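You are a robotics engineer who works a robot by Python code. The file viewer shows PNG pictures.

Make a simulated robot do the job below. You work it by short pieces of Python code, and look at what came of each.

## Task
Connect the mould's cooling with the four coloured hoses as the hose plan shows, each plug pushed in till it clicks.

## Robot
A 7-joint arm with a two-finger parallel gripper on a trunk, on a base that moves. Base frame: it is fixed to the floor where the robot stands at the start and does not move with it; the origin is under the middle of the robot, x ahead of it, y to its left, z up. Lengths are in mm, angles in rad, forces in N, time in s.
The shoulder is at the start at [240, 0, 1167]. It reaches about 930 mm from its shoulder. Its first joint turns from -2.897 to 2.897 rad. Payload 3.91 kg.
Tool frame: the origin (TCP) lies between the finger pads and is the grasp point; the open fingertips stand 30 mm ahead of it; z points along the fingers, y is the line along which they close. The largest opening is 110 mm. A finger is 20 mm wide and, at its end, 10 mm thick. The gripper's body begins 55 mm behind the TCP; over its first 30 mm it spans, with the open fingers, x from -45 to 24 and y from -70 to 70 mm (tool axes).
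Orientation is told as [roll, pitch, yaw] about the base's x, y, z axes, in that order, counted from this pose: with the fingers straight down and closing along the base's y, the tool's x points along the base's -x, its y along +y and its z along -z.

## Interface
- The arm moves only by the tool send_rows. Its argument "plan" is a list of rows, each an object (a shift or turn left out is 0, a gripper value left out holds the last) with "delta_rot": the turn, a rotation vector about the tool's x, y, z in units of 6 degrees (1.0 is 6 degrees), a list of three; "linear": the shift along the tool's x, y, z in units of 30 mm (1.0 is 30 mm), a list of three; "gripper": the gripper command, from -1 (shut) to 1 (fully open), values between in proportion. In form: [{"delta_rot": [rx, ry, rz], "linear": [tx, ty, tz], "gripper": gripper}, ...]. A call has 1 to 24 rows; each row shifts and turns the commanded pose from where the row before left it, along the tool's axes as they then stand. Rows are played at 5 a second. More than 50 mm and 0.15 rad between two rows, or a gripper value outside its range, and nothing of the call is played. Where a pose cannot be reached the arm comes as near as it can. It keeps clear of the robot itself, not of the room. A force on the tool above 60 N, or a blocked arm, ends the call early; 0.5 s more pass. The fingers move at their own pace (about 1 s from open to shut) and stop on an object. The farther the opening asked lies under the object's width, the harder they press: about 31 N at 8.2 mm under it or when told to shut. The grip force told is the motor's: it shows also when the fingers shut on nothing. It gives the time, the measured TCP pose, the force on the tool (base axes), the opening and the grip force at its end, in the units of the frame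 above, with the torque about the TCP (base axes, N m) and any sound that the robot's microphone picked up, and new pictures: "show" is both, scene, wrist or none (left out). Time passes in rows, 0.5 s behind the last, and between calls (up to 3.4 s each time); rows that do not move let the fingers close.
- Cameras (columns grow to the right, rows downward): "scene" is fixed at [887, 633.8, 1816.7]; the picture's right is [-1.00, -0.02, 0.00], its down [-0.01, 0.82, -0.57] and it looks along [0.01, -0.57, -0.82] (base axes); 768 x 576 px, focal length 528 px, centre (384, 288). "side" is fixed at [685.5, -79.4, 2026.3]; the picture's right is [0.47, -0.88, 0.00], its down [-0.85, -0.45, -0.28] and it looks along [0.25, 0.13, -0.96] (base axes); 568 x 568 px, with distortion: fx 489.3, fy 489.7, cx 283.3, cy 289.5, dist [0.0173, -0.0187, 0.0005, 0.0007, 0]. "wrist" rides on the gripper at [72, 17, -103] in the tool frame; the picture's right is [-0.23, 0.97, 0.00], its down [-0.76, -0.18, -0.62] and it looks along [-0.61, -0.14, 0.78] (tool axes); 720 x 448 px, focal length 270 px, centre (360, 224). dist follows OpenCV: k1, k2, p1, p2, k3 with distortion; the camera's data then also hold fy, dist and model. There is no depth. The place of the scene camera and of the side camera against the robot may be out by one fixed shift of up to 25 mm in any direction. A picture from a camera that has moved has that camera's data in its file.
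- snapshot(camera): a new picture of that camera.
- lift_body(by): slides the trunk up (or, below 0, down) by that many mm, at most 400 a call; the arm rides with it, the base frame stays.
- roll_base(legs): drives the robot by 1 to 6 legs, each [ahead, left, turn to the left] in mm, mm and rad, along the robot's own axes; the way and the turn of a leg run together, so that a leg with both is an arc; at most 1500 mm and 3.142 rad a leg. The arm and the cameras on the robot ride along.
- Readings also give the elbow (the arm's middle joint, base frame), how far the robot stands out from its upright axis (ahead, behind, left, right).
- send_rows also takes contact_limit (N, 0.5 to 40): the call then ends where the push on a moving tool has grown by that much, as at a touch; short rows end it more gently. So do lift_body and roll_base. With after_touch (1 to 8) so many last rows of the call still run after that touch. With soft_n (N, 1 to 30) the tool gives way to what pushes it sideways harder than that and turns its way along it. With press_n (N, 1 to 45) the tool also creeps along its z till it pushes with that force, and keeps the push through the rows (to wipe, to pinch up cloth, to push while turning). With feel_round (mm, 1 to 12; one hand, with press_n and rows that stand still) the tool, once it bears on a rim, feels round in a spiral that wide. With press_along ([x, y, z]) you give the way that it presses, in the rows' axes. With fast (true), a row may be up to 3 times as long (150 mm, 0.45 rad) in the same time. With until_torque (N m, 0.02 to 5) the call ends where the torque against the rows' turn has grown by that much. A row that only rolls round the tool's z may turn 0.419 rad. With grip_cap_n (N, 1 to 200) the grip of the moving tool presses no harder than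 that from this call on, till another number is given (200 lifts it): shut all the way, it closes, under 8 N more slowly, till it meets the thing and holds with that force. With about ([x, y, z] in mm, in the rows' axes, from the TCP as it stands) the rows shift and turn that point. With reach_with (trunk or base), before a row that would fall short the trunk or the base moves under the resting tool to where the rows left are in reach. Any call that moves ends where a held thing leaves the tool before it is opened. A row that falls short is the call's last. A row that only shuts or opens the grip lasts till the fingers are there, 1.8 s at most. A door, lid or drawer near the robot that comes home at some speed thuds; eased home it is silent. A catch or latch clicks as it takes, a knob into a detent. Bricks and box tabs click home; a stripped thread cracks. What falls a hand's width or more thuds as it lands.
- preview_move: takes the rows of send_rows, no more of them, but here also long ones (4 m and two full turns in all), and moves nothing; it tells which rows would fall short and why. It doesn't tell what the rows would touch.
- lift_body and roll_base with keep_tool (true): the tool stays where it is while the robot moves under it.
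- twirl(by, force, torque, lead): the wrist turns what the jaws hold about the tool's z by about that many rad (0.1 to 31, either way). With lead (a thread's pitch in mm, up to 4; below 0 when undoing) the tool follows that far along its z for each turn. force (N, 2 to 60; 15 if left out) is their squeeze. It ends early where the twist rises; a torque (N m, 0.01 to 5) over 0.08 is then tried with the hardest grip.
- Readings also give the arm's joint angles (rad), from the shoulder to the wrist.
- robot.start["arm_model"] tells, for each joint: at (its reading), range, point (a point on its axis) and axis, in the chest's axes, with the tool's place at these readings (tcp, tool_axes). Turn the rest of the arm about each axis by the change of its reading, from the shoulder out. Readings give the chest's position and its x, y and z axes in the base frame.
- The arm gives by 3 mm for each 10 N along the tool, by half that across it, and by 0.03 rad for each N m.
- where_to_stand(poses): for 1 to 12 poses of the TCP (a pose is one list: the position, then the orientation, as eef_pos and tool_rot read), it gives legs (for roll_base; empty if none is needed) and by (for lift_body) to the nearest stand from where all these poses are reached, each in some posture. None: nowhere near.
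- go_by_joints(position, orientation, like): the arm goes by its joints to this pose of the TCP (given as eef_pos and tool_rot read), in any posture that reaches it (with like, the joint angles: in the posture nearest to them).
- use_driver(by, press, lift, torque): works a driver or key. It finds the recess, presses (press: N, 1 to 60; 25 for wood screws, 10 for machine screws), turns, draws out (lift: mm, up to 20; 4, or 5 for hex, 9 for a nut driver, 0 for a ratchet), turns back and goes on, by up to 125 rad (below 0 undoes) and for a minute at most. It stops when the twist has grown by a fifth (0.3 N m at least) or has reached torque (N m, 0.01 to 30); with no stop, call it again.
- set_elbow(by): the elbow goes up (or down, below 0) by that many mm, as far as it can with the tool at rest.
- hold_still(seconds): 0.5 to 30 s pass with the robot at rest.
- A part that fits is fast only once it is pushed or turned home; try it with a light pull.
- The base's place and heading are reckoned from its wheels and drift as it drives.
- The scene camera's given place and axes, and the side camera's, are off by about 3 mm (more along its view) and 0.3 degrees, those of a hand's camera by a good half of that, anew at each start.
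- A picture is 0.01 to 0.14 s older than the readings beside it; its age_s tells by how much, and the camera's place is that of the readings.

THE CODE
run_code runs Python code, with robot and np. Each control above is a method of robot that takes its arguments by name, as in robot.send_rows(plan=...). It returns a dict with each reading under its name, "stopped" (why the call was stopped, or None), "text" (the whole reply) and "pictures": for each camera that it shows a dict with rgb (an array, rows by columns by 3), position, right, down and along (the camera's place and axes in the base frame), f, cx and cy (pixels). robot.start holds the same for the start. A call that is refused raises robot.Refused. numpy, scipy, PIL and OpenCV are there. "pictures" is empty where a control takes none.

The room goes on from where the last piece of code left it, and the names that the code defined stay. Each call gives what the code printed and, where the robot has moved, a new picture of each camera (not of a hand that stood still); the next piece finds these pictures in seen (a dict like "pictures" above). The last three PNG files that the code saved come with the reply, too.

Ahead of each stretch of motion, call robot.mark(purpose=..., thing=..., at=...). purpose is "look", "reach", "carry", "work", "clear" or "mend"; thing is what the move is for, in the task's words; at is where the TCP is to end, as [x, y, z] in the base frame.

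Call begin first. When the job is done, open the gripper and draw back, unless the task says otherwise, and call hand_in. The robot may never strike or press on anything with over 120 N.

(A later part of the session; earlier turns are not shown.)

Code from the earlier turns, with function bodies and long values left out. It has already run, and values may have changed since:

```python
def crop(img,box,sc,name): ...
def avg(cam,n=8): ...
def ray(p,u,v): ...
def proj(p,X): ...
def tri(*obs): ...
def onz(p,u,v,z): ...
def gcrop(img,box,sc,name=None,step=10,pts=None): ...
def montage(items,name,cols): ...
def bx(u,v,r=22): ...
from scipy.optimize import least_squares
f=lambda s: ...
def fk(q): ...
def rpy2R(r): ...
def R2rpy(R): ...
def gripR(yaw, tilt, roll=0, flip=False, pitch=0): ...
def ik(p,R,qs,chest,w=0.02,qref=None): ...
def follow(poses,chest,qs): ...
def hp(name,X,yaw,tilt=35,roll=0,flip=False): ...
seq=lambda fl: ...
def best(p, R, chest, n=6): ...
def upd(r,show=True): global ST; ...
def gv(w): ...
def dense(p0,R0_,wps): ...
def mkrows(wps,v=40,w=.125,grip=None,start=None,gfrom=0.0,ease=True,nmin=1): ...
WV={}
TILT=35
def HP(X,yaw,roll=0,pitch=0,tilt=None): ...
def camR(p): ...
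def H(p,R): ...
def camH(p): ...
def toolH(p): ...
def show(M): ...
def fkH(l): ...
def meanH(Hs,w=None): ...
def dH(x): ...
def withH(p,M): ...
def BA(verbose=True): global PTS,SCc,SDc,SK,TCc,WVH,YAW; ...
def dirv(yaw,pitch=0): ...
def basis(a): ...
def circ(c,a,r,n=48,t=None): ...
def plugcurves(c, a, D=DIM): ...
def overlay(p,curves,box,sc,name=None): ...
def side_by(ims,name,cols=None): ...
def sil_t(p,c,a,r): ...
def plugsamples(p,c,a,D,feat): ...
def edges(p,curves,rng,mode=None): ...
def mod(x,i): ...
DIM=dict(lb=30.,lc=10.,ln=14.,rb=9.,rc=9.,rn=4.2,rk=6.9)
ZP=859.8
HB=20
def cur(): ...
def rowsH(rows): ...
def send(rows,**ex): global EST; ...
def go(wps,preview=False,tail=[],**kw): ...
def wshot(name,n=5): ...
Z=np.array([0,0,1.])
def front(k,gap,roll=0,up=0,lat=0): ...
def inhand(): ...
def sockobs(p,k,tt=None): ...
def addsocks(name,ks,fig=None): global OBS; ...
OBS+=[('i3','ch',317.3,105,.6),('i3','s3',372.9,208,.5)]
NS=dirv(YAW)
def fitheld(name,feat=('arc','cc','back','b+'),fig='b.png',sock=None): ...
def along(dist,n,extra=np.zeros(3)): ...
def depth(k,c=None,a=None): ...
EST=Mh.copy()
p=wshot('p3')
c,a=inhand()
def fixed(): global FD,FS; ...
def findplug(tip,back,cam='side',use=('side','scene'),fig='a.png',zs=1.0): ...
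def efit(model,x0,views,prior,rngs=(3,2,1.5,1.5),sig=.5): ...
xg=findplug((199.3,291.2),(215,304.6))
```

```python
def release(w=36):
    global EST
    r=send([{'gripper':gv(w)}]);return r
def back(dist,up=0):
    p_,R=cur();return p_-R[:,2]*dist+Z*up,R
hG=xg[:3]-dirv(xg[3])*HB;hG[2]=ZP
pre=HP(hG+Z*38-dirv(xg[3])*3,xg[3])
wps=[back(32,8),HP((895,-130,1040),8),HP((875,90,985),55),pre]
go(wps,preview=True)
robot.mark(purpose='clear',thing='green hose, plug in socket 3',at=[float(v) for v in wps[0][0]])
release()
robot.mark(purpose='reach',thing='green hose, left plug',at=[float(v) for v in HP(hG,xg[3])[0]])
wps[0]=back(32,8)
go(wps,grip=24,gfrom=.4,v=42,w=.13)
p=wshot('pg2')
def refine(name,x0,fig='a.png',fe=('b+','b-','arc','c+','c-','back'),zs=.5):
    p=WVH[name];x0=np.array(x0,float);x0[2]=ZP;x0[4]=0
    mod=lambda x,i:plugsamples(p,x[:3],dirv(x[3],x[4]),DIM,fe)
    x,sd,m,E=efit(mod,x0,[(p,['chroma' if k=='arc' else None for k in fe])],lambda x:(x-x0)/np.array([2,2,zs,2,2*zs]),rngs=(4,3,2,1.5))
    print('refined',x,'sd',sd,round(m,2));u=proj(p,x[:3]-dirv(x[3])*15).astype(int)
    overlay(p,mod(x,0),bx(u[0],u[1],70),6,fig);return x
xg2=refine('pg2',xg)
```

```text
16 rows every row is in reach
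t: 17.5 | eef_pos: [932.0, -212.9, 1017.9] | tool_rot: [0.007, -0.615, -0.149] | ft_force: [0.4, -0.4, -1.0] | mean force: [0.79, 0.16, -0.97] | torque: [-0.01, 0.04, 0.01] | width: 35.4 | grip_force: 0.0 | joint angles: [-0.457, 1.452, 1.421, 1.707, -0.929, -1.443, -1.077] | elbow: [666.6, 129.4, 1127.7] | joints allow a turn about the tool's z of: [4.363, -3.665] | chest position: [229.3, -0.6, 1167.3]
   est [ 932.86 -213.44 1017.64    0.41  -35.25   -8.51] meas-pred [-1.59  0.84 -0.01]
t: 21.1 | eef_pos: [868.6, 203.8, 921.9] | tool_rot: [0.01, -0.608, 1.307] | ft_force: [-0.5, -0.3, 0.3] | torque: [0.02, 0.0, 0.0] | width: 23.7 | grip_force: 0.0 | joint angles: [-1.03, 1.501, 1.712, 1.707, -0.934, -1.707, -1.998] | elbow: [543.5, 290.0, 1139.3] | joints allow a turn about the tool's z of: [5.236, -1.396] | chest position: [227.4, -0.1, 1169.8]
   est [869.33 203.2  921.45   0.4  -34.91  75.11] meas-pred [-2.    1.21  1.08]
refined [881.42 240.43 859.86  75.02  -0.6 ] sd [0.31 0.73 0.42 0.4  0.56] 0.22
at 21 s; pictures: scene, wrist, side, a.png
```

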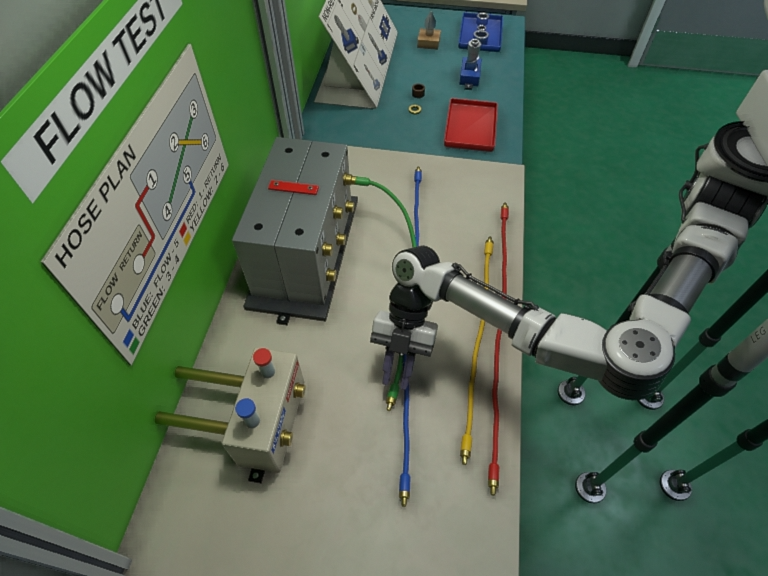

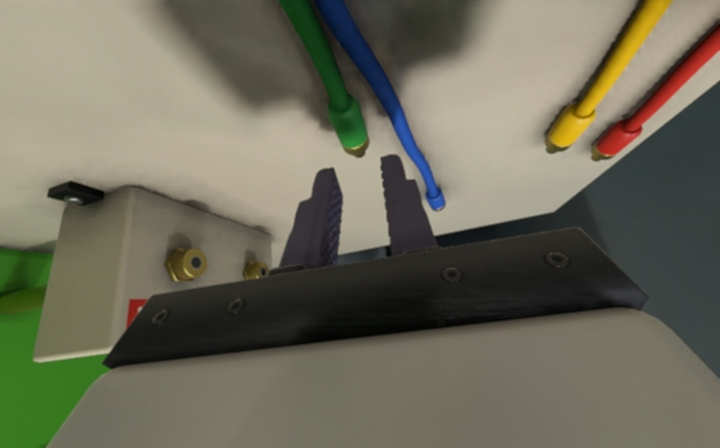

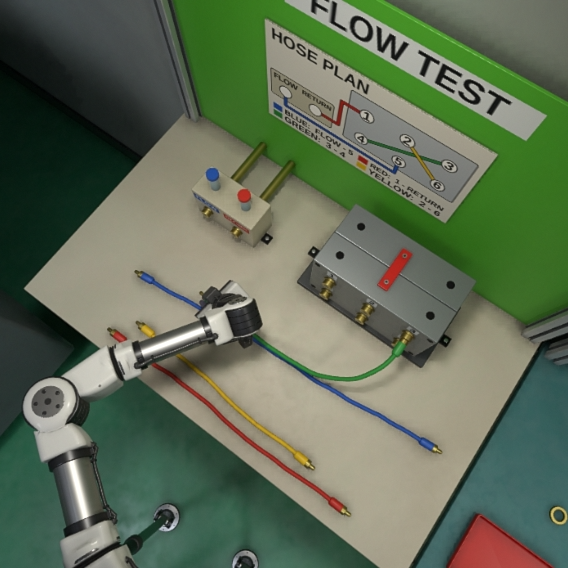

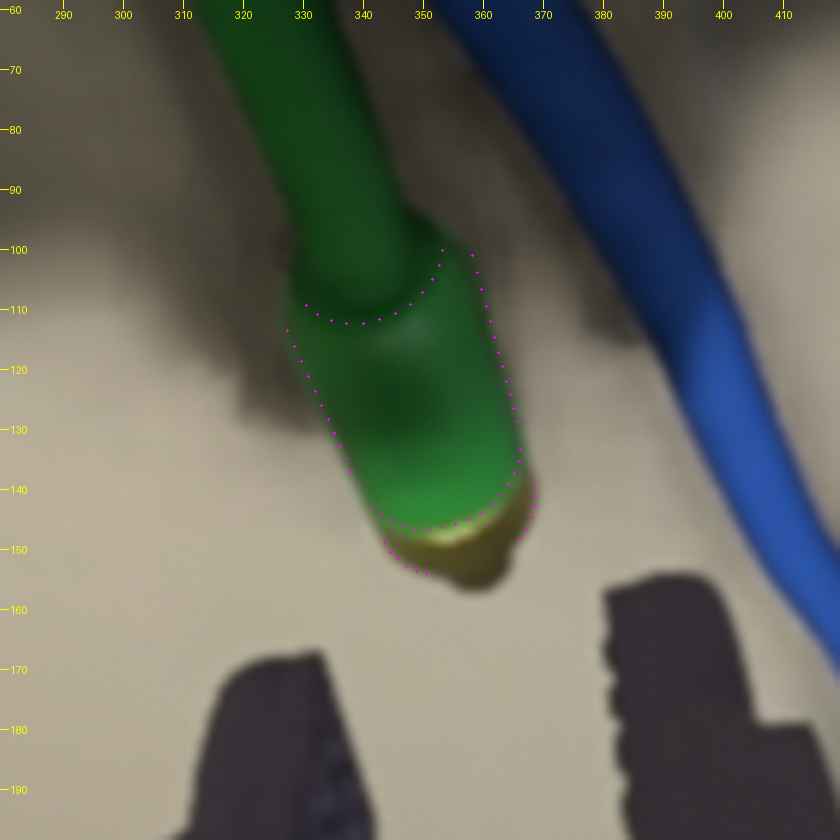

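```python
p=WVH['pg2'];a=dirv(xg2[3]);e=np.array([-a[1],a[0],0])
for uv in [(365,60),(383,90),(398,120),(407,145)]:
    X=onz(p,*uv,ZP-4)-xg2[:3];print(X@a,X@e)
addsocks('pg2',['ret'],'a.png')
gcrop(p['rgb'],(160,235,280,295),9,'b.png',pts=[proj(p,SK[k]) for k in ('ret','flow')])
```

```text
-56.48463114052606 16.660627179326195
-35.41057423427723 23.008862560422415
-7.527703134115073 29.73839970912068
23.408347362144724 34.88018218388042
pg2 ret [195.84 262.07] [ 2.06 -0.62  4.38] 0.06
at 21 s; pictures: a.png, b.png
```

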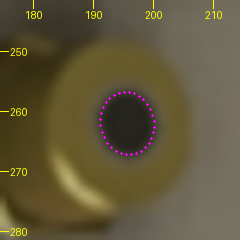

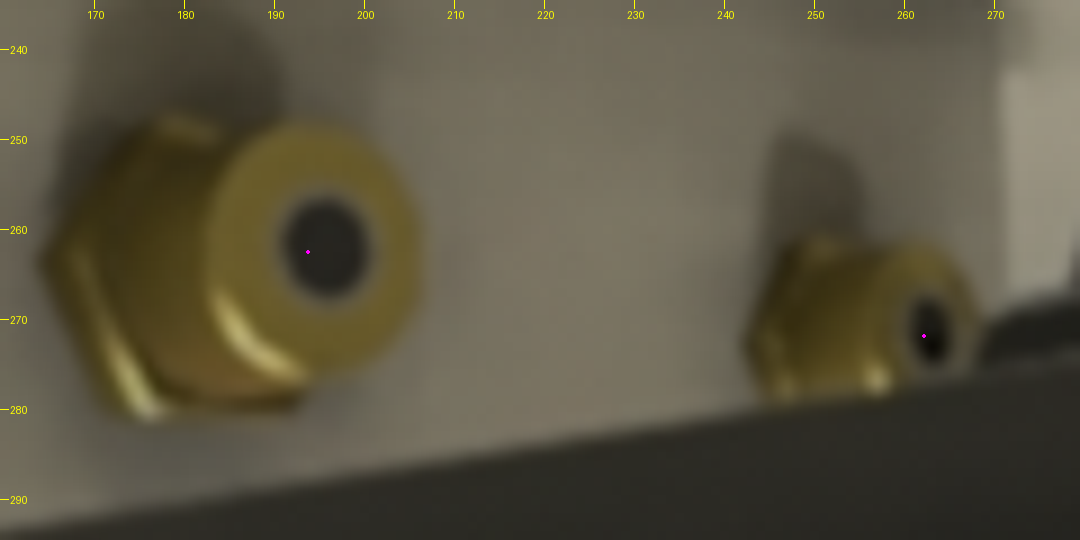

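```python
OBS.append(('pg2','flow',262.8,271.1,.5))
def grasp(x,lat=0,limit=None,roll=0,dz=0,grip=None):
    a=dirv(x[3]);e=np.array([-a[1],a[0],0]);h=x[:3]-a*HB+e*lat;h[2]=ZP+dz
    g=HP(h,x[3],roll)
    ex={'contact_limit':limit} if limit else {}
    r=go([g],v=16,grip=grip,**ex)
    if r['stopped']: return False
    send([{'gripper':-1}]);return True
ok=grasp(xg2,lat=-1.0,limit=7)
p=wshot('g2');cg,ag=fitheld('g2')
```

```text
t: 23.2 | eef_pos: [873.7, 205.0, 884.3] | tool_rot: [0.002, -0.612, 1.313] | ft_force: [0.3, -0.3, 4.2] | torque: [0.06, 0.06, -0.05] | width: 23.1 | grip_force: 0.0 | joint angles: [-1.012, 1.456, 1.766, 1.667, -0.881, -1.655, -2.018] | elbow: [547.9, 283.7, 1122.8] | joints allow a turn about the tool's z of: [5.236, -1.92] | chest position: [227.4, -0.2, 1169.8]
   est [872.87 204.57 883.63   0.1  -35.08  75.11] meas-pred [-0.29 -1.16  1.34]
t: 24.1 | eef_pos: [872.2, 203.4, 883.6] | tool_rot: [-0.003, -0.611, 1.312] | ft_force: [-0.3, -1.2, 2.5] | mean force: [0.93, -0.92, 3.38] | torque: [0.01, -0.04, 0.0] | width: 17.4 | grip_force: 31.1 | joint angles: [-1.016, 1.454, 1.768, 1.67, -0.878, -1.653, -2.019] | elbow: [544.2, 285.7, 1123.9] | joints allow a turn about the tool's z of: [5.236, -1.92] | chest position: [227.1, -0.3, 1169.8]
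   est [872.29 204.33 883.59  -0.02 -35.09  75.16] meas-pred [-0.86 -0.35 -0.07]
held: fwd,y,up,pitchdown,yaw [-0.16  0.14 -0.6   0.32 -0.11] sd [0.88 0.21 0.4  0.39 0.4 ] 0.18
at 24 s; pictures: scene, wrist, side, b.png
```

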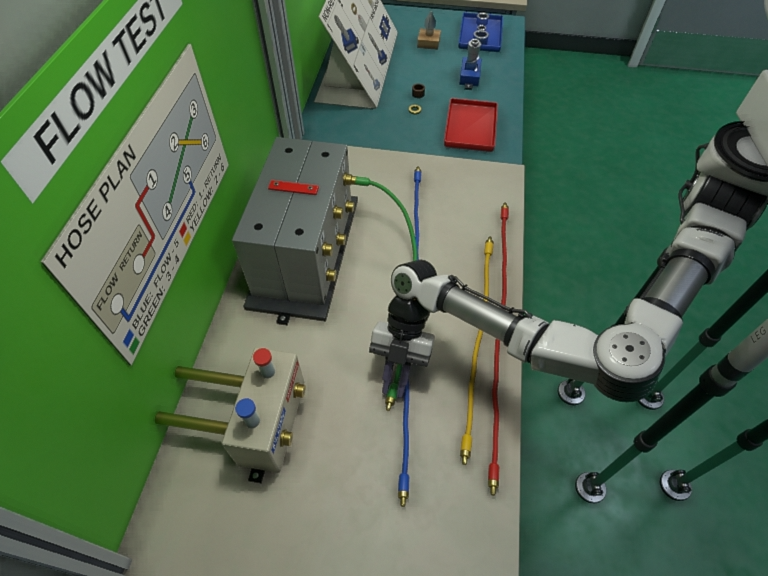

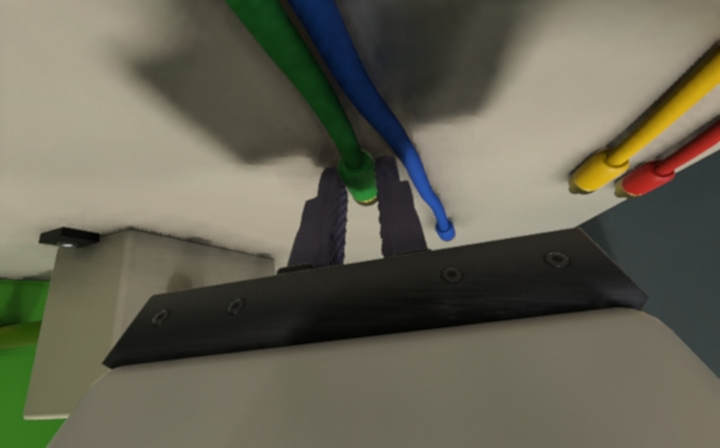

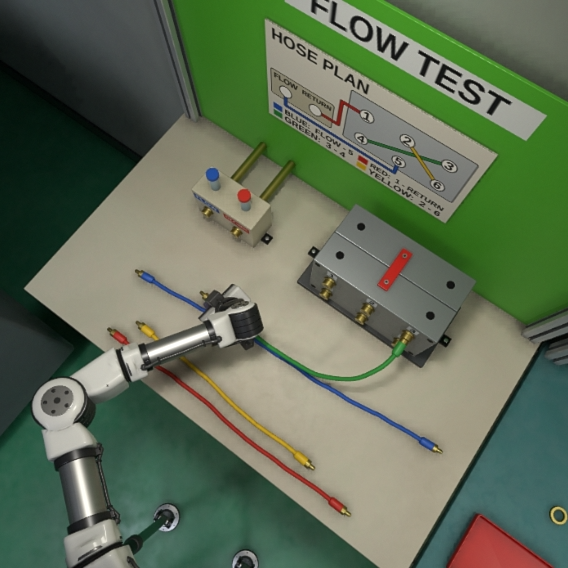

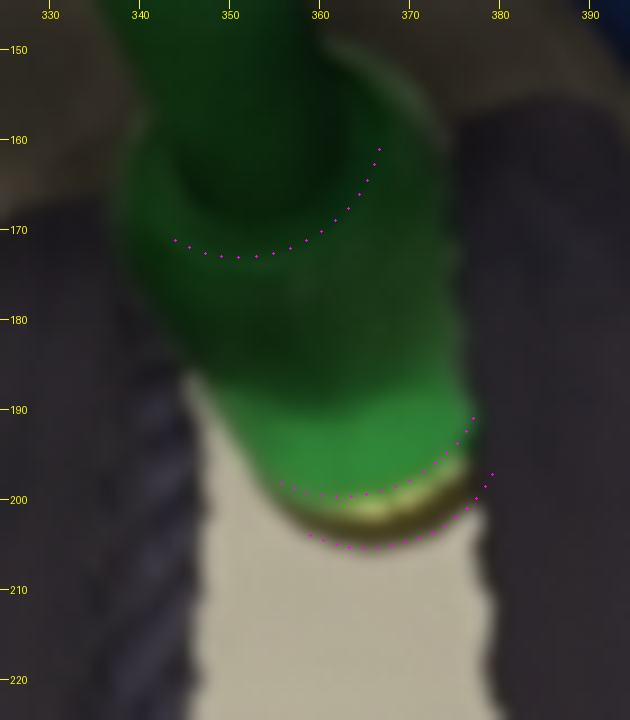

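```python
d=BA(False);NS=dirv(YAW);ES=np.array([-NS[1],NS[0],0]);print(d['g'])
CH,AH=cg,ag
def front(k,gap,roll=0,up=0,lat=0):
    R=gripR(YAW,TILT,roll);return SK[k]-NS*gap+Z*up+ES*lat-R@(CH+14*AH),R
robot.mark(purpose='carry',thing='green hose, left plug to socket 4',at=[float(v) for v in front('s4',-14)[0]])
wps=[HP((878,215,885),72),HP((893,150,917),48),HP((918,50,918),14),HP(SK['s4']-NS*62+ES*4+Z*1,-5),front('s4',14)]
go(wps,v=32,w=.11)
p=wshot('i4');c,a=inhand()
overlay(p,plugcurves(c,a,DIM)+[circ(SK['s4'],NS,r) for r in (4.5,12)],(310,130,420,250),7,'a.png')
```

```text
[ 985.35 -119.93  910.52   -8.5    99.99   84.9    -0.73  364.1    89.39    0.05]
t: 26.0 | eef_pos: [884.2, 129.8, 938.3] | tool_rot: [0.001, -0.607, 0.777] | ft_force: [0.5, 1.2, -0.2] | torque: [-0.01, -0.01, 0.0] | width: 0.0 | grip_force: 22.1 | joint angles: [-1.038, 1.557, 1.721, 1.885, -0.902, -1.494, -1.7] | elbow: [542.3, 290.9, 1160.6] | joints allow a turn about the tool's z of: [4.887, -2.443] | chest position: [227.4, -0.1, 1169.8] | stopped in row 8: the held thing left the tool; the commanded pose is now the measured one
   est [884.52 129.93 938.96   0.13 -34.83  44.58] meas-pred [-52.4  141.61   4.71]
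STOPPED stopped in row 8: the held thing left the tool; the commanded pose is now the measured one
at 26 s; pictures: scene, wrist, side, a.png
```

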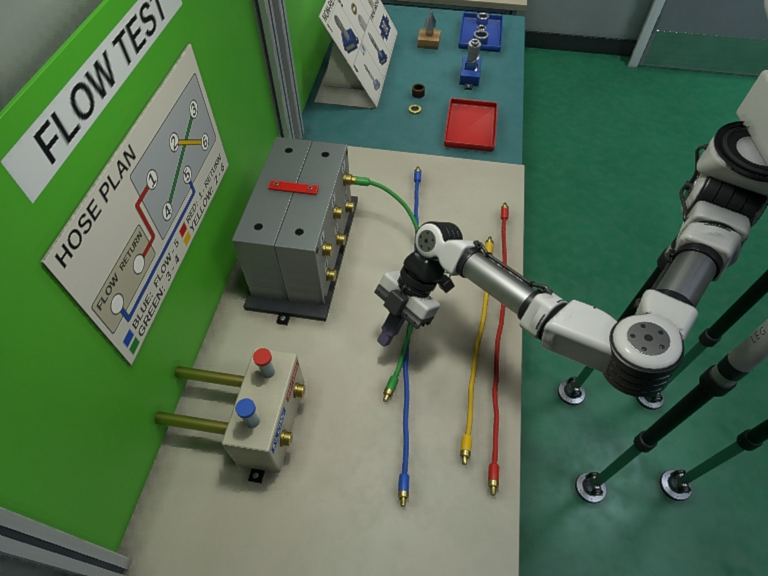

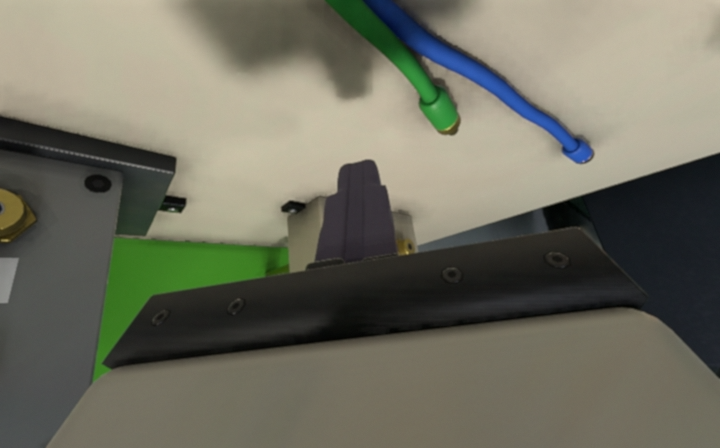

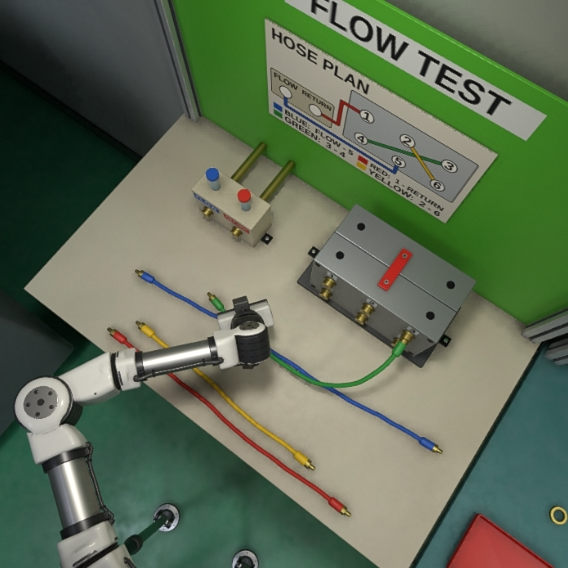

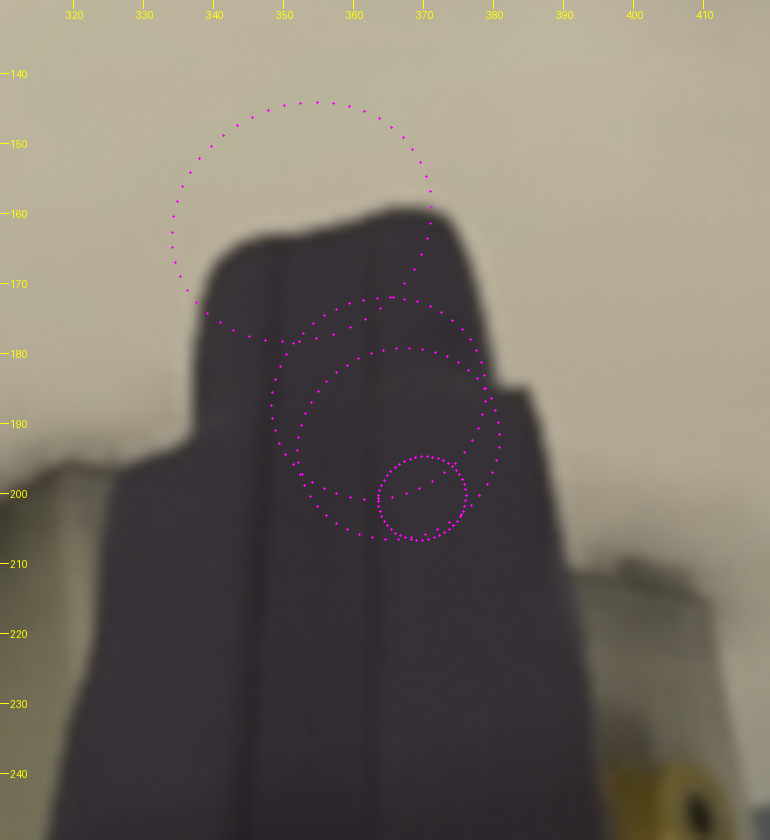

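```python
fixed()
t=onz(FS,385.5,400,ZP);print(t)
xg=findplug((385.5,400),(393.5,377),cam='scene',use=('scene',))
xg2=refine('i4',xg,'b.png')
p=WVH['i4'];a=dirv(xg2[3]);e=np.array([-a[1],a[0],0])
def hosepts(p,col,box,z):
    im=p['rgb'].astype(float);r,g,b=im[...,0],im[...,1],im[...,2]
    m={'blue':(b>r*1.6+5)&(b>g*1.3),'green':(g>r*1.4+3)&(g>b*1.4),'red':(r>g*2)&(r>b*2),'yellow':(r>b*2.2)&(g>b*1.8)&(r>g)}[col]
    v,u=np.nonzero(m[box[1]:box[3],box[0]:box[2]]);u=u+box[0];v=v+box[1]
    k=np.random.RandomState(0).permutation(len(u))[:2500]
    return np.array([onz(p,u[i],v[i],z) for i in k])
def gapto(P,x):
    a=dirv(x[3]);e=np.array([-a[1],a[0],0]);s=(P-x[:3])@a;l=(P-x[:3])@e
    for s0 in range(-70,10,10):
        m=(s>=s0)&(s<s0+10)&(np.abs(l)<80)
        if m.sum()>3: print(s0+5,np.percentile(l[m],[2,50,98]))
gapto(hosepts(p,'blue',(340,0,600,170),ZP-4),xg2)
```

```text
[888.92 234.82 859.8 ]
plug [884.84 223.44 859.73  72.86   0.24] sd [0.34 0.6  0.99 0.9  1.98] 0.22
refined [886.16 223.33 859.74  68.7   -1.86] sd [0.44 0.75 0.44 0.44 0.6 ] 0.22
-65 [ 5.76 12.67 18.64]
-55 [10.33 16.96 23.92]
-45 [14.64 21.38 27.92]
-35 [19.99 26.57 32.64]
-25 [24.2  29.85 36.44]
-15 [28.24 34.84 39.97]
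-5 [32.62 37.36 43.  ]
5 [35.3 40.6 46.1]
at 26 s; pictures: a.png, b.png
```

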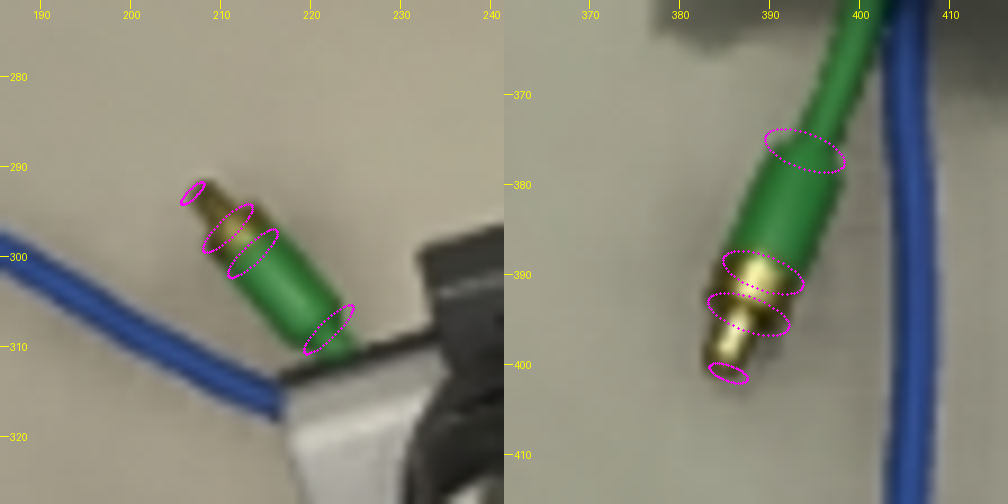

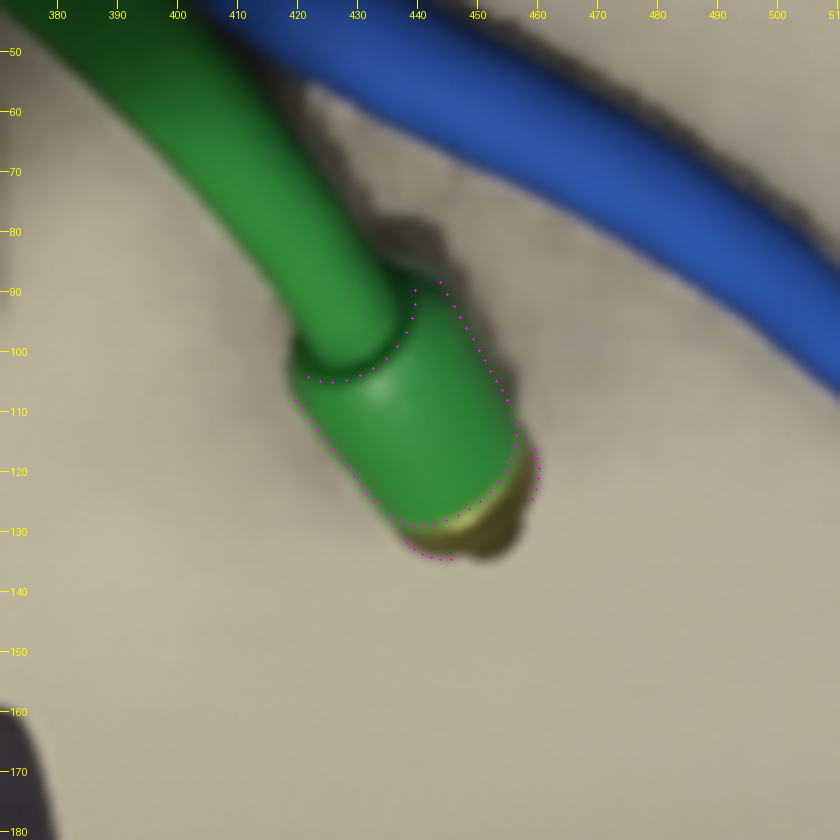

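```python
TILT=20;DZ=24.3;HB=22
def HP(X,yaw,roll=0,pitch=0,tilt=None):
    R=gripR(yaw,TILT if tilt is None else tilt,roll,pitch=pitch);return np.array(X,float)-R[:,2]*DZ,R
hG=xg2[:3]-dirv(69)*HB;hG[2]=ZP
robot.mark(purpose='mend',thing='green hose, left plug that slipped: grip it again',at=[float(v) for v in HP(hG,69)[0]])
go([HP(hG+Z*42-dirv(69)*18,64),HP(hG+Z*24,69)],grip=25,v=30,w=.11)
p=wshot('pg2b');fixed()
def refine(name,x0,fig='a.png',fe=('b+','b-','arc','cc','back'),zs=.5,ps=2.5,extra=()):
    p=WVH[name];x0=np.array(x0,float);x0[2]=ZP;x0[4]=0
    vs=[p]+list(extra);fes=[fe]+[('b+','b-','n+','n-')]*len(extra)
    mod=lambda x,i:plugsamples(vs[i],x[:3]+(0 if i==0 else x[5:8]),dirv(x[3],x[4]),DIM,fes[i])
    x0=np.concatenate([x0[:5],np.zeros(3)])
    md=[['chroma' if k=='arc' else None for k in fe]]+[['chroma','chroma',None,None]]*len(extra)
    x,sd,m,E=efit(mod,x0,list(zip(vs,md)),lambda x:(x-x0)/np.array([2,2,zs,2,ps,1,1,1]),rngs=(3,2,2,1.5))
    print('refined',x,'sd',sd[:5],round(m,2));u=proj(p,x[:3]-dirv(x[3])*15).astype(int)
    overlay(p,mod(x,0),bx(u[0],u[1],65),6,fig);return x[:5]
xg3=refine('pg2b',xg2,fe=('b+','b-','arc','c+','c-','back','tip'))
gapto(hosepts(p,'blue',(330,0,500,230),ZP-4),xg3)
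```

```text
t: 28.3 | eef_pos: [875.3, 195.1, 909.2] | tool_rot: [0.005, -0.351, 1.198] | ft_force: [0.3, -0.4, -0.7] | torque: [0.0, 0.03, 0.01] | width: 25.3 | grip_force: 0.0 | joint angles: [-1.07, 1.468, 1.646, 1.644, -1.121, -1.583, -1.791] | elbow: [531.3, 294.7, 1128.1] | joints allow a turn about the tool's z of: [4.887, -1.571] | chest position: [228.5, 0.9, 1167.4]
   est [875.01 195.22 907.6    0.17 -20.08  68.76] meas-pred [-0.43  0.28  1.45]
refined [886.2  223.31 859.59  68.36  -2.9    0.     0.     0.  ] sd [0.31 0.51 0.44 0.42 0.56] 0.13
-65 [ 5.97 11.45 17.43]
-55 [10.05 16.08 22.56]
-45 [14.92 20.77 26.76]
-35 [20.02 25.57 31.77]
-25 [24.66 29.91 34.91]
-15 [28.23 33.82 39.18]
-5 [32.8  37.21 42.21]
5 [35.61 40.3  45.53]
at 28 s; pictures: scene, wrist, side, a.png
```

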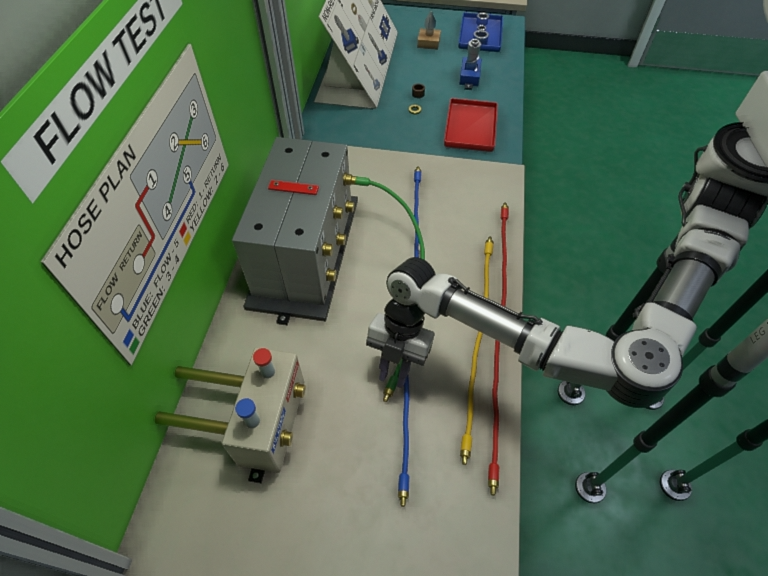

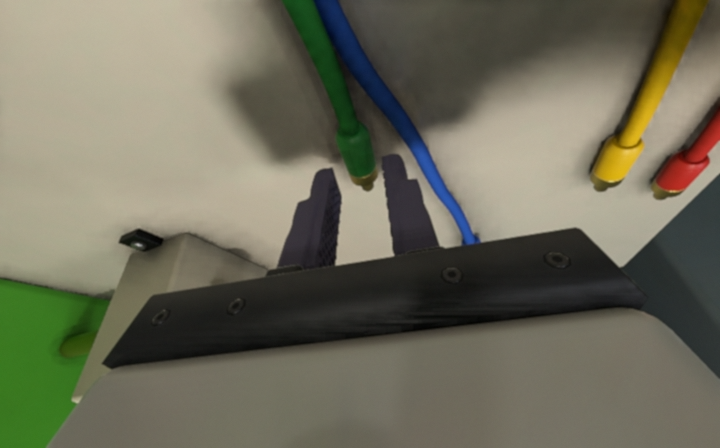

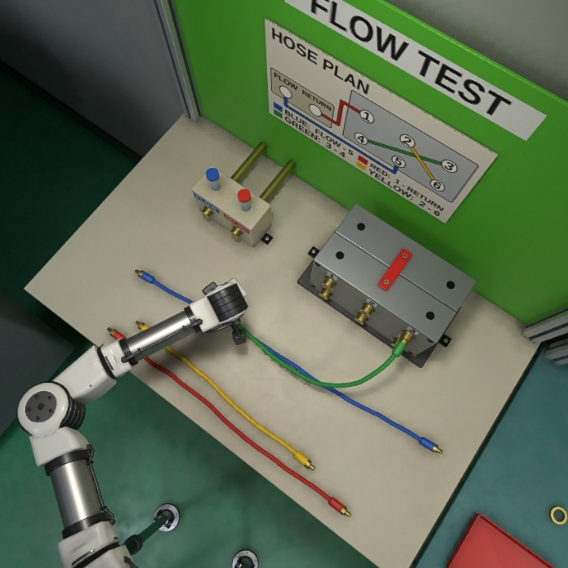

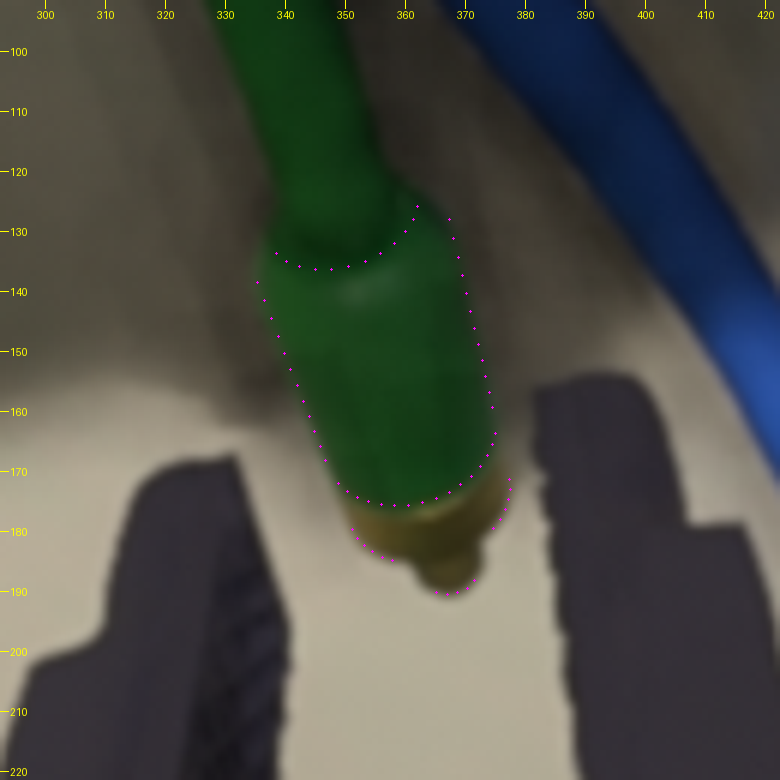

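```python
def grasppose(x,lat=0,clear=.4):
    a=dirv(x[3],x[4]);e=np.array([-np.sin(np.radians(x[3])),np.cos(np.radians(x[3])),0]);h=x[:3]-a*HB+e*lat
    p_,R=HP(h,x[3],pitch=x[4]);low=(p_+R@np.array([9.5,0,30]))[2];p_[2]+=ZP-9+clear-low;return p_,R
g=grasppose(xg3,lat=-.4);a=dirv(xg3[3])
r=go([(g[0]+a*8+Z*11,g[1]),(g[0]+a*8+Z*3,g[1]),g],v=6,grip=22,contact_limit=7)
if not r['stopped'] and r['ft_force'][2]<2.5:
    send([{'gripper':-1}])
p=wshot('g2b')
RNG=(-1.1,.9)
def fitheld(name,fig='b.png',x0=None,tip=True):
    p=withH(WV[name],TCc);th=np.radians(TILT);x0=np.zeros(5) if x0 is None else np.array(x0,float)
    def pose(x):
        t=th+np.radians(x[3]);a0=np.array([-np.cos(th),0,np.sin(th)]);up=np.array([-np.sin(th),0,-np.cos(th)])
        a=np.array([-np.cos(t),0,np.sin(t)])*np.cos(np.radians(x[4]))+np.array([0,1,0])*np.sin(np.radians(x[4]))
        return np.array([0,x[1],DZ])+a0*x[0]+up*x[2]+a*HB,a
    def mod(x,i):
        c,a=pose(x);t0,h=sil_t(p,c,a,9);out=[]
        out.append(circ(c-a*10,a,9,t=t0+np.linspace(-.9,.7,16)));out.append(circ(c,a,9,t=t0+np.linspace(.55,1.2,8)));out.append(circ(c,a,9,t=t0-np.linspace(.5,.9,5)))
        out.append(circ(c-a*40,a,DIM['rk'],t=t0+np.linspace(-1,1,16)))
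        out.append(circ(c+a*14,a,3.4,t=t0+np.linspace(-.8,.8,8)))
        return out
    x,sd,m,E=efit(mod,x0,[(p,['chroma',None,None,None,None])],lambda x:(x-x0)/np.array([1,.4,1.5,2,.5]),rngs=(2.5,2,1.5,1.5))
    c,a=pose(x);print('held: fwd,y,up,pitchdown,yaw',x,'sd',sd,round(m,2))
    overlay(p,mod(x,0),(325,150,400,235),8,fig);return c,a,x
cg,ag,xh=fitheld('g2b')
```

```text
t: 30.5 | eef_pos: [876.3, 195.8, 882.4] | tool_rot: [-0.007, -0.3, 1.192] | ft_force: [1.2, 0.3, 1.3] | torque: [0.04, -0.03, -0.01] | width: 22.2 | grip_force: 0.1 | joint angles: [-1.073, 1.426, 1.665, 1.607, -1.126, -1.531, -1.758] | elbow: [529.4, 295.7, 1116.0] | joints allow a turn about the tool's z of: [4.712, -1.745] | chest position: [228.4, 0.6, 1170.1]
   est [875.92 195.59 882.41  -0.23 -17.18  68.35] meas-pred [ 0.12 -0.75 -0.38]
t: 31.3 | eef_pos: [876.3, 195.7, 882.4] | tool_rot: [-0.007, -0.3, 1.192] | ft_force: [0.3, -0.5, 0.6] | mean force: [0.12, -0.29, 0.24] | torque: [0.02, 0.01, 0.01] | width: 17.3 | grip_force: 30.7 | joint angles: [-1.073, 1.426, 1.663, 1.607, -1.126, -1.531, -1.758] | elbow: [529.4, 295.7, 1116.0] | joints allow a turn about the tool's z of: [4.712, -1.745] | chest position: [228.5, 0.6, 1170.0]
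   est [876.08 195.35 882.48  -0.33 -17.2   68.35] meas-pred [ 0.24 -0.36  0.1 ]
held: fwd,y,up,pitchdown,yaw [ 0.26  0.08  1.37 -1.1  -0.24] sd [0.82 0.23 0.63 0.46 0.41] 0.16
at 31 s; pictures: scene, wrist, side, b.png
```

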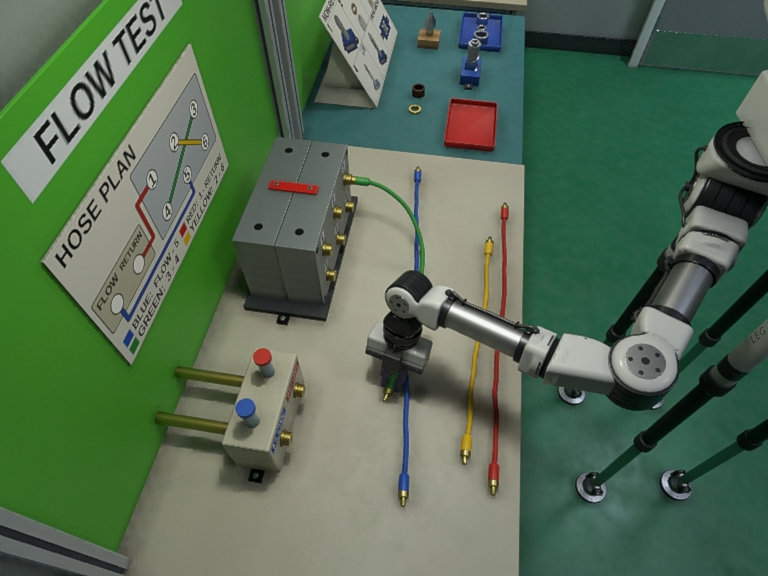

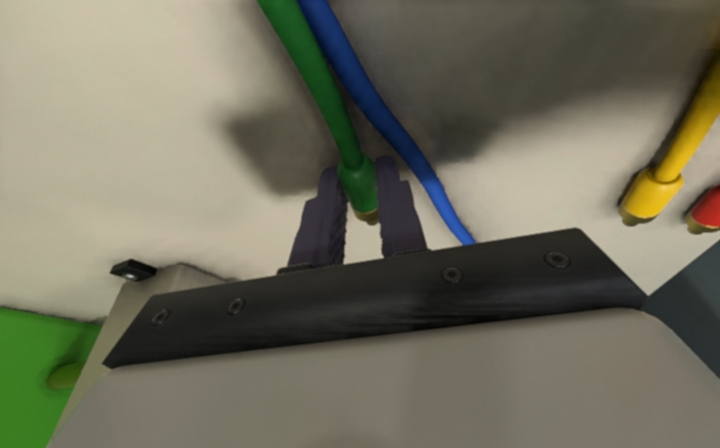

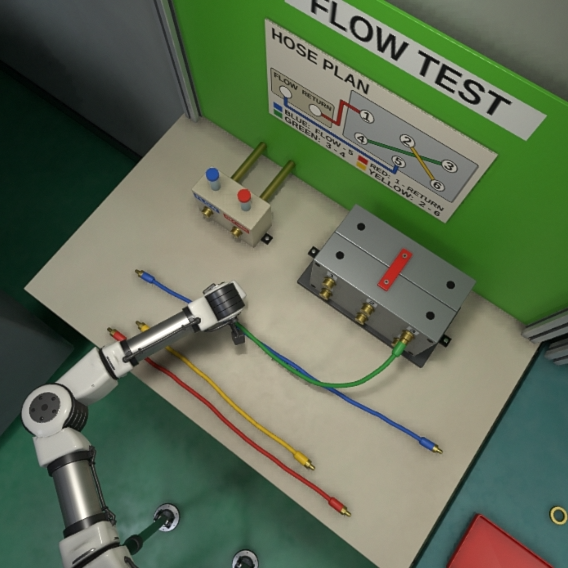

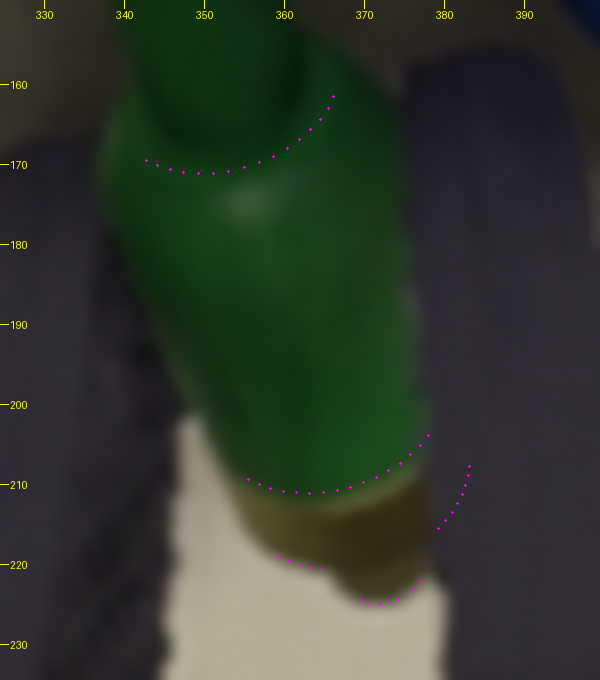

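```python
def fitheld(name,fig='b.png',x0=None,tip=True):
    p=withH(WV[name],TCc);th=np.radians(TILT);x0=np.zeros(5) if x0 is None else np.array(x0,float)
    def pose(x):
        t=th+np.radians(x[3]);a0=np.array([-np.cos(th),0,np.sin(th)]);up=np.array([-np.sin(th),0,-np.cos(th)])
        a=np.array([-np.cos(t),0,np.sin(t)])*np.cos(np.radians(x[4]))+np.array([0,1,0])*np.sin(np.radians(x[4]))
        return np.array([0,x[1],DZ])+a0*x[0]+up*x[2]+a*HB,a
    def mod(x,i):
        c,a=pose(x);t0,h=sil_t(p,c,a,9);out=[]
        out.append(circ(c-a*10,a,9,t=t0+np.linspace(-1.1,.6,16)));out.append(circ(c,a,9,t=t0-np.linspace(.5,1.3,8)))
        out.append(circ(c-a*40,a,DIM['rk'],t=t0+np.linspace(-1,1,16)))
        out.append(circ(c+a*14,a,3.4,t=t0+np.linspace(-1.1,.6,8)))
        return out
    x,sd,m,E=efit(mod,x0,[(p,['chroma',None,None,None])],lambda x:(x-x0)/np.array([.7,.4,1.5,2,.5]),rngs=(2.5,2,1.5,1.5))
    c,a=pose(x);print('held: fwd,y,up,pitchdown,yaw',x,'sd',sd,round(m,2))
    overlay(p,mod(x,0),(325,150,400,245),8,fig);return c,a,x
CH,AH,xh=fitheld('g2b')
def front(k,gap,roll=0,up=0,lat=0):
    pit=np.degrees(np.arctan2(AH[2],-AH[0]))-TILT
    R=gripR(YAW,TILT+pit,roll);return SK[k]-NS*gap+Z*up+ES*lat-R@(CH+14*AH),R
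robot.mark(purpose='carry',thing='green hose, left plug to socket 4',at=[float(v) for v in front('s4',-14)[0]])
wps=[HP((878,200,890),66,pitch=-2),HP((892,145,920),45),HP((916,50,918),14),HP(SK['s4']-NS*64+ES*4+Z*1,-5),front('s4',14)]
r=go(wps,v=26,w=.09)
p=wshot('i4')
def held(): return EST[:3,:3]@CH+EST[:3,3],EST[:3,:3]@AH
overlay(p,plugcurves(*held(),DIM)+[circ(SK['s4'],NS,r) for r in (4.5,12)],(310,140,420,260),7,'a.png')
```

```text
held: fwd,y,up,pitchdown,yaw [ 0.17  0.11  1.43 -1.12 -0.3 ] sd [0.63 0.21 0.49 0.43 0.4 ] 0.18
t: 35.2 | eef_pos: [943.6, -12.1, 932.3] | tool_rot: [-0.003, -0.325, -0.143] | ft_force: [-0.2, 0.0, -0.8] | torque: [-0.02, 0.02, -0.03] | width: 17.3 | grip_force: 31.0 | joint angles: [-0.799, 1.491, 1.604, 1.599, -1.288, -1.283, -0.691] | elbow: [603.7, 233.3, 1139.4] | joints allow a turn about the tool's z of: [3.665, -3.84] | chest position: [228.4, -0.3, 1169.9]
   est [943.53 -12.   932.02  -0.13 -18.72  -8.29] meas-pred [ 1.22  0.57 -0.1 ]
at 35 s; pictures: scene, wrist, side, b.png, a.png
```

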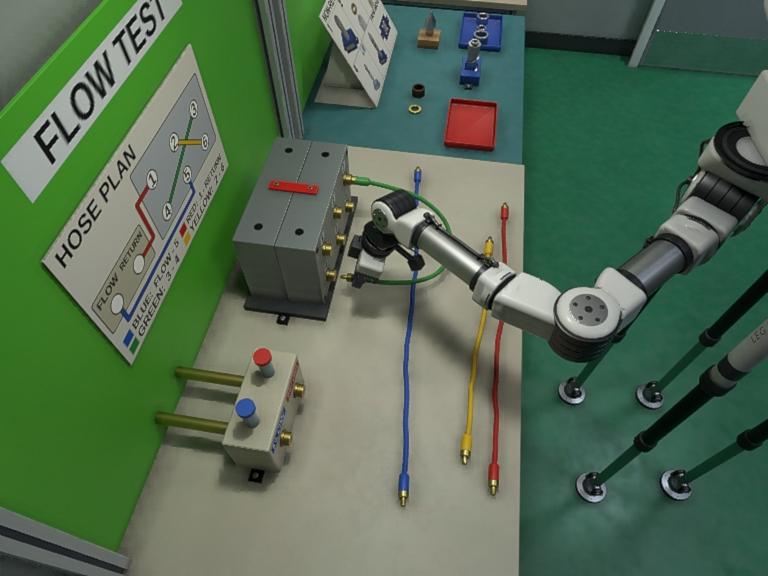

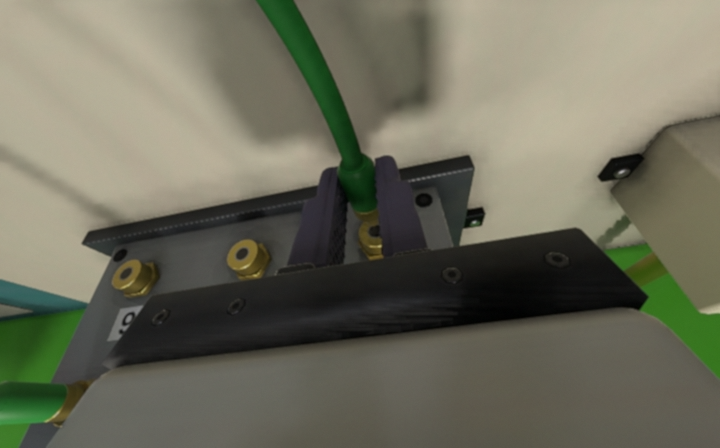

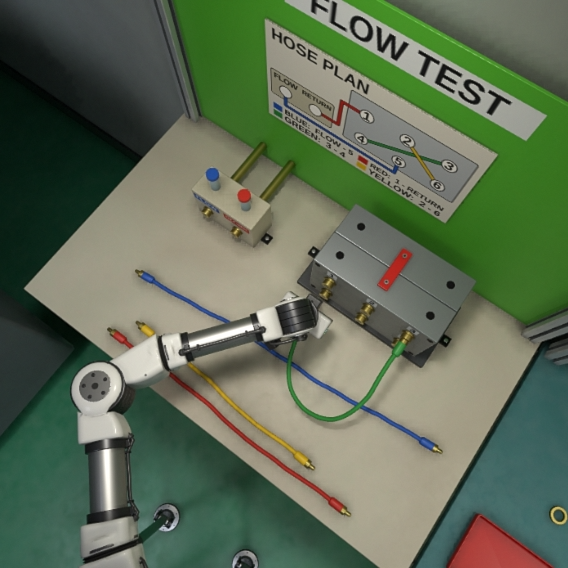

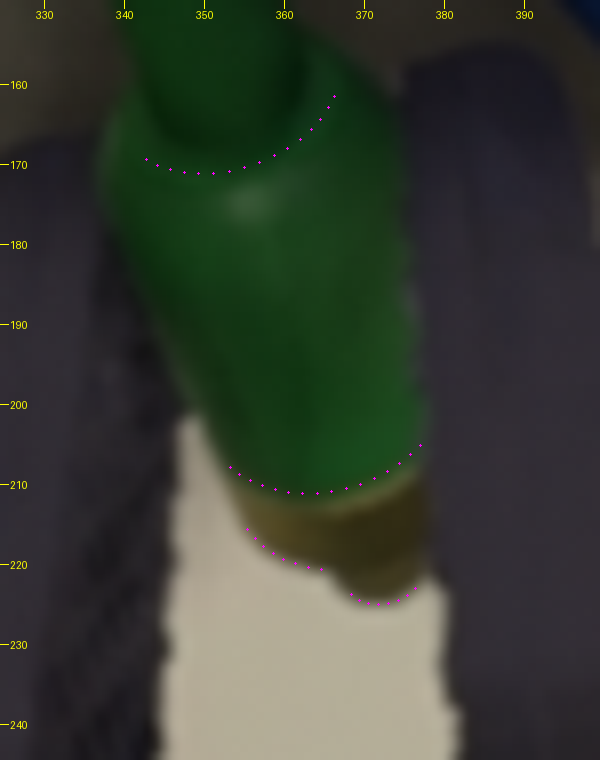

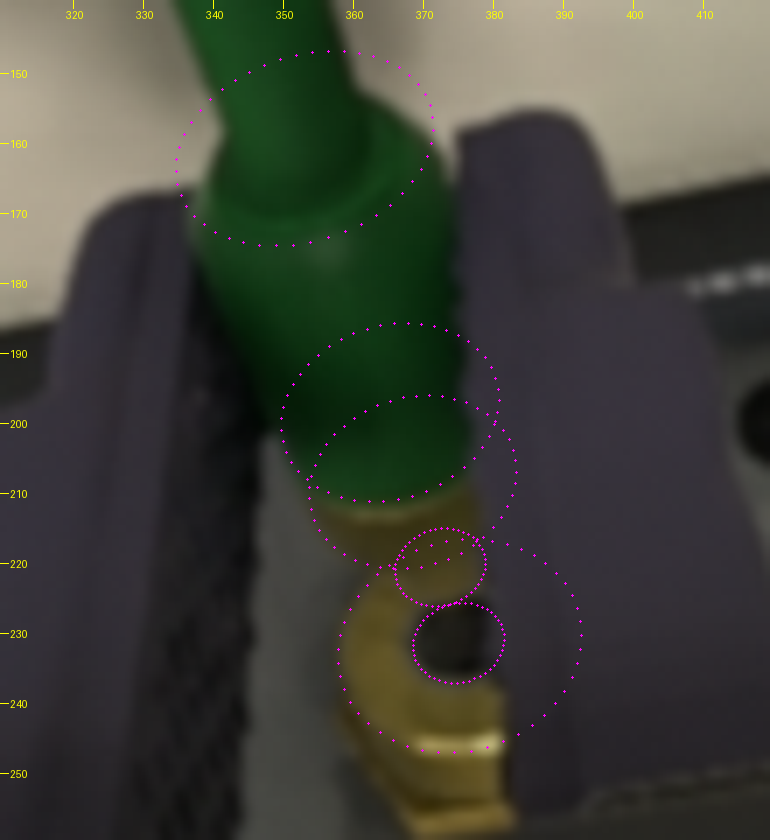

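```python
def locate(name,k,others=(),fig='a.png'):
    global EST
    p0=WV[name];H0=p0['H']
    # target: left half of the hole and of the face; others: whole holes
    def curves():
        p=withH(p0,H0@TCc);out=[]
        for r,vmin in ((4.6,-2.5),(12,-5)):
            C=circ(SK[k],NS,r,n=72);uv=proj(p,C);u0=proj(p,SK[k]);dv=uv-u0
            ang=np.degrees(np.arctan2(dv[:,1],dv[:,0]))%360
            m=(ang>(70 if r<5 else 125))&(ang<(215 if r<5 else 200));i=np.nonzero(m)[0];i=i[np.argsort(ang[i])];out.append(C[i])
        for o in others: out.append(circ(SK[o],NS,4.6,n=24))
        return out
    CV=curves();p=withH(p0,H0@TCc)
    def M(x): return H0@dH(x)
    def mod(x,i):
        A=H0@np.linalg.inv(M(x));return [c@A[:3,:3].T+A[:3,3] for c in CV]
    x,sd,m,E=efit(mod,np.zeros(6),[(p,None)],lambda x:x/np.array([.8,.8,.8,.12,.12,.12]),rngs=(2.5,2,1.5,1.5))
    print('locate',x,'sd',sd[:3],round(m,2));EST=M(x)
    pp=withH(p0,EST@TCc);overlay(pp,plugcurves(*held(),DIM)[1:]+CV,(330,180,410,260),8,fig)
    return depth(k)
def insert(k,what,over=4.5):
    e=depth(k);robot.mark(purpose='work',thing=what+': push home',at=[float(v) for v in EST[:3,3]+NS*(14-e[0])])
    corr=-ES*e[1]-Z*e[2]
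    r=send(along(6-e[0],5,corr),contact_limit=10);depth(k)
    if r['stopped']: return False
    r=send(along(8+over,5),contact_limit=28);depth(k)
    if 'snap' not in r['text'] and 'click' not in r['text']: print('NO CLICK');return False
    if r['stopped']: return False
    robot.mark(purpose='work',thing=what+': light pull to check',at=[float(v) for v in EST[:3,3]])
    r=send(along(-over-3.5,3)+[{'linear':[0,0,0]}]*2);depth(k);return True
e=locate('i4','s4',('s5','s6'));fitheld('i4',x0=xh)
```

```text
locate [-0.35 -0.24 -0.38  0.06 -0.01 -0.09] sd [0.29 0.15 0.34] 0.15
   tip depth,lat,up [-13.1    0.35   0.28] F [-0.2  -0.03 -0.8 ]
held: fwd,y,up,pitchdown,yaw [ 0.3   0.22  1.38 -2.13 -0.08] sd [0.63 0.21 0.48 0.43 0.4 ] 0.23
at 35 s; pictures: a.png, b.png
```

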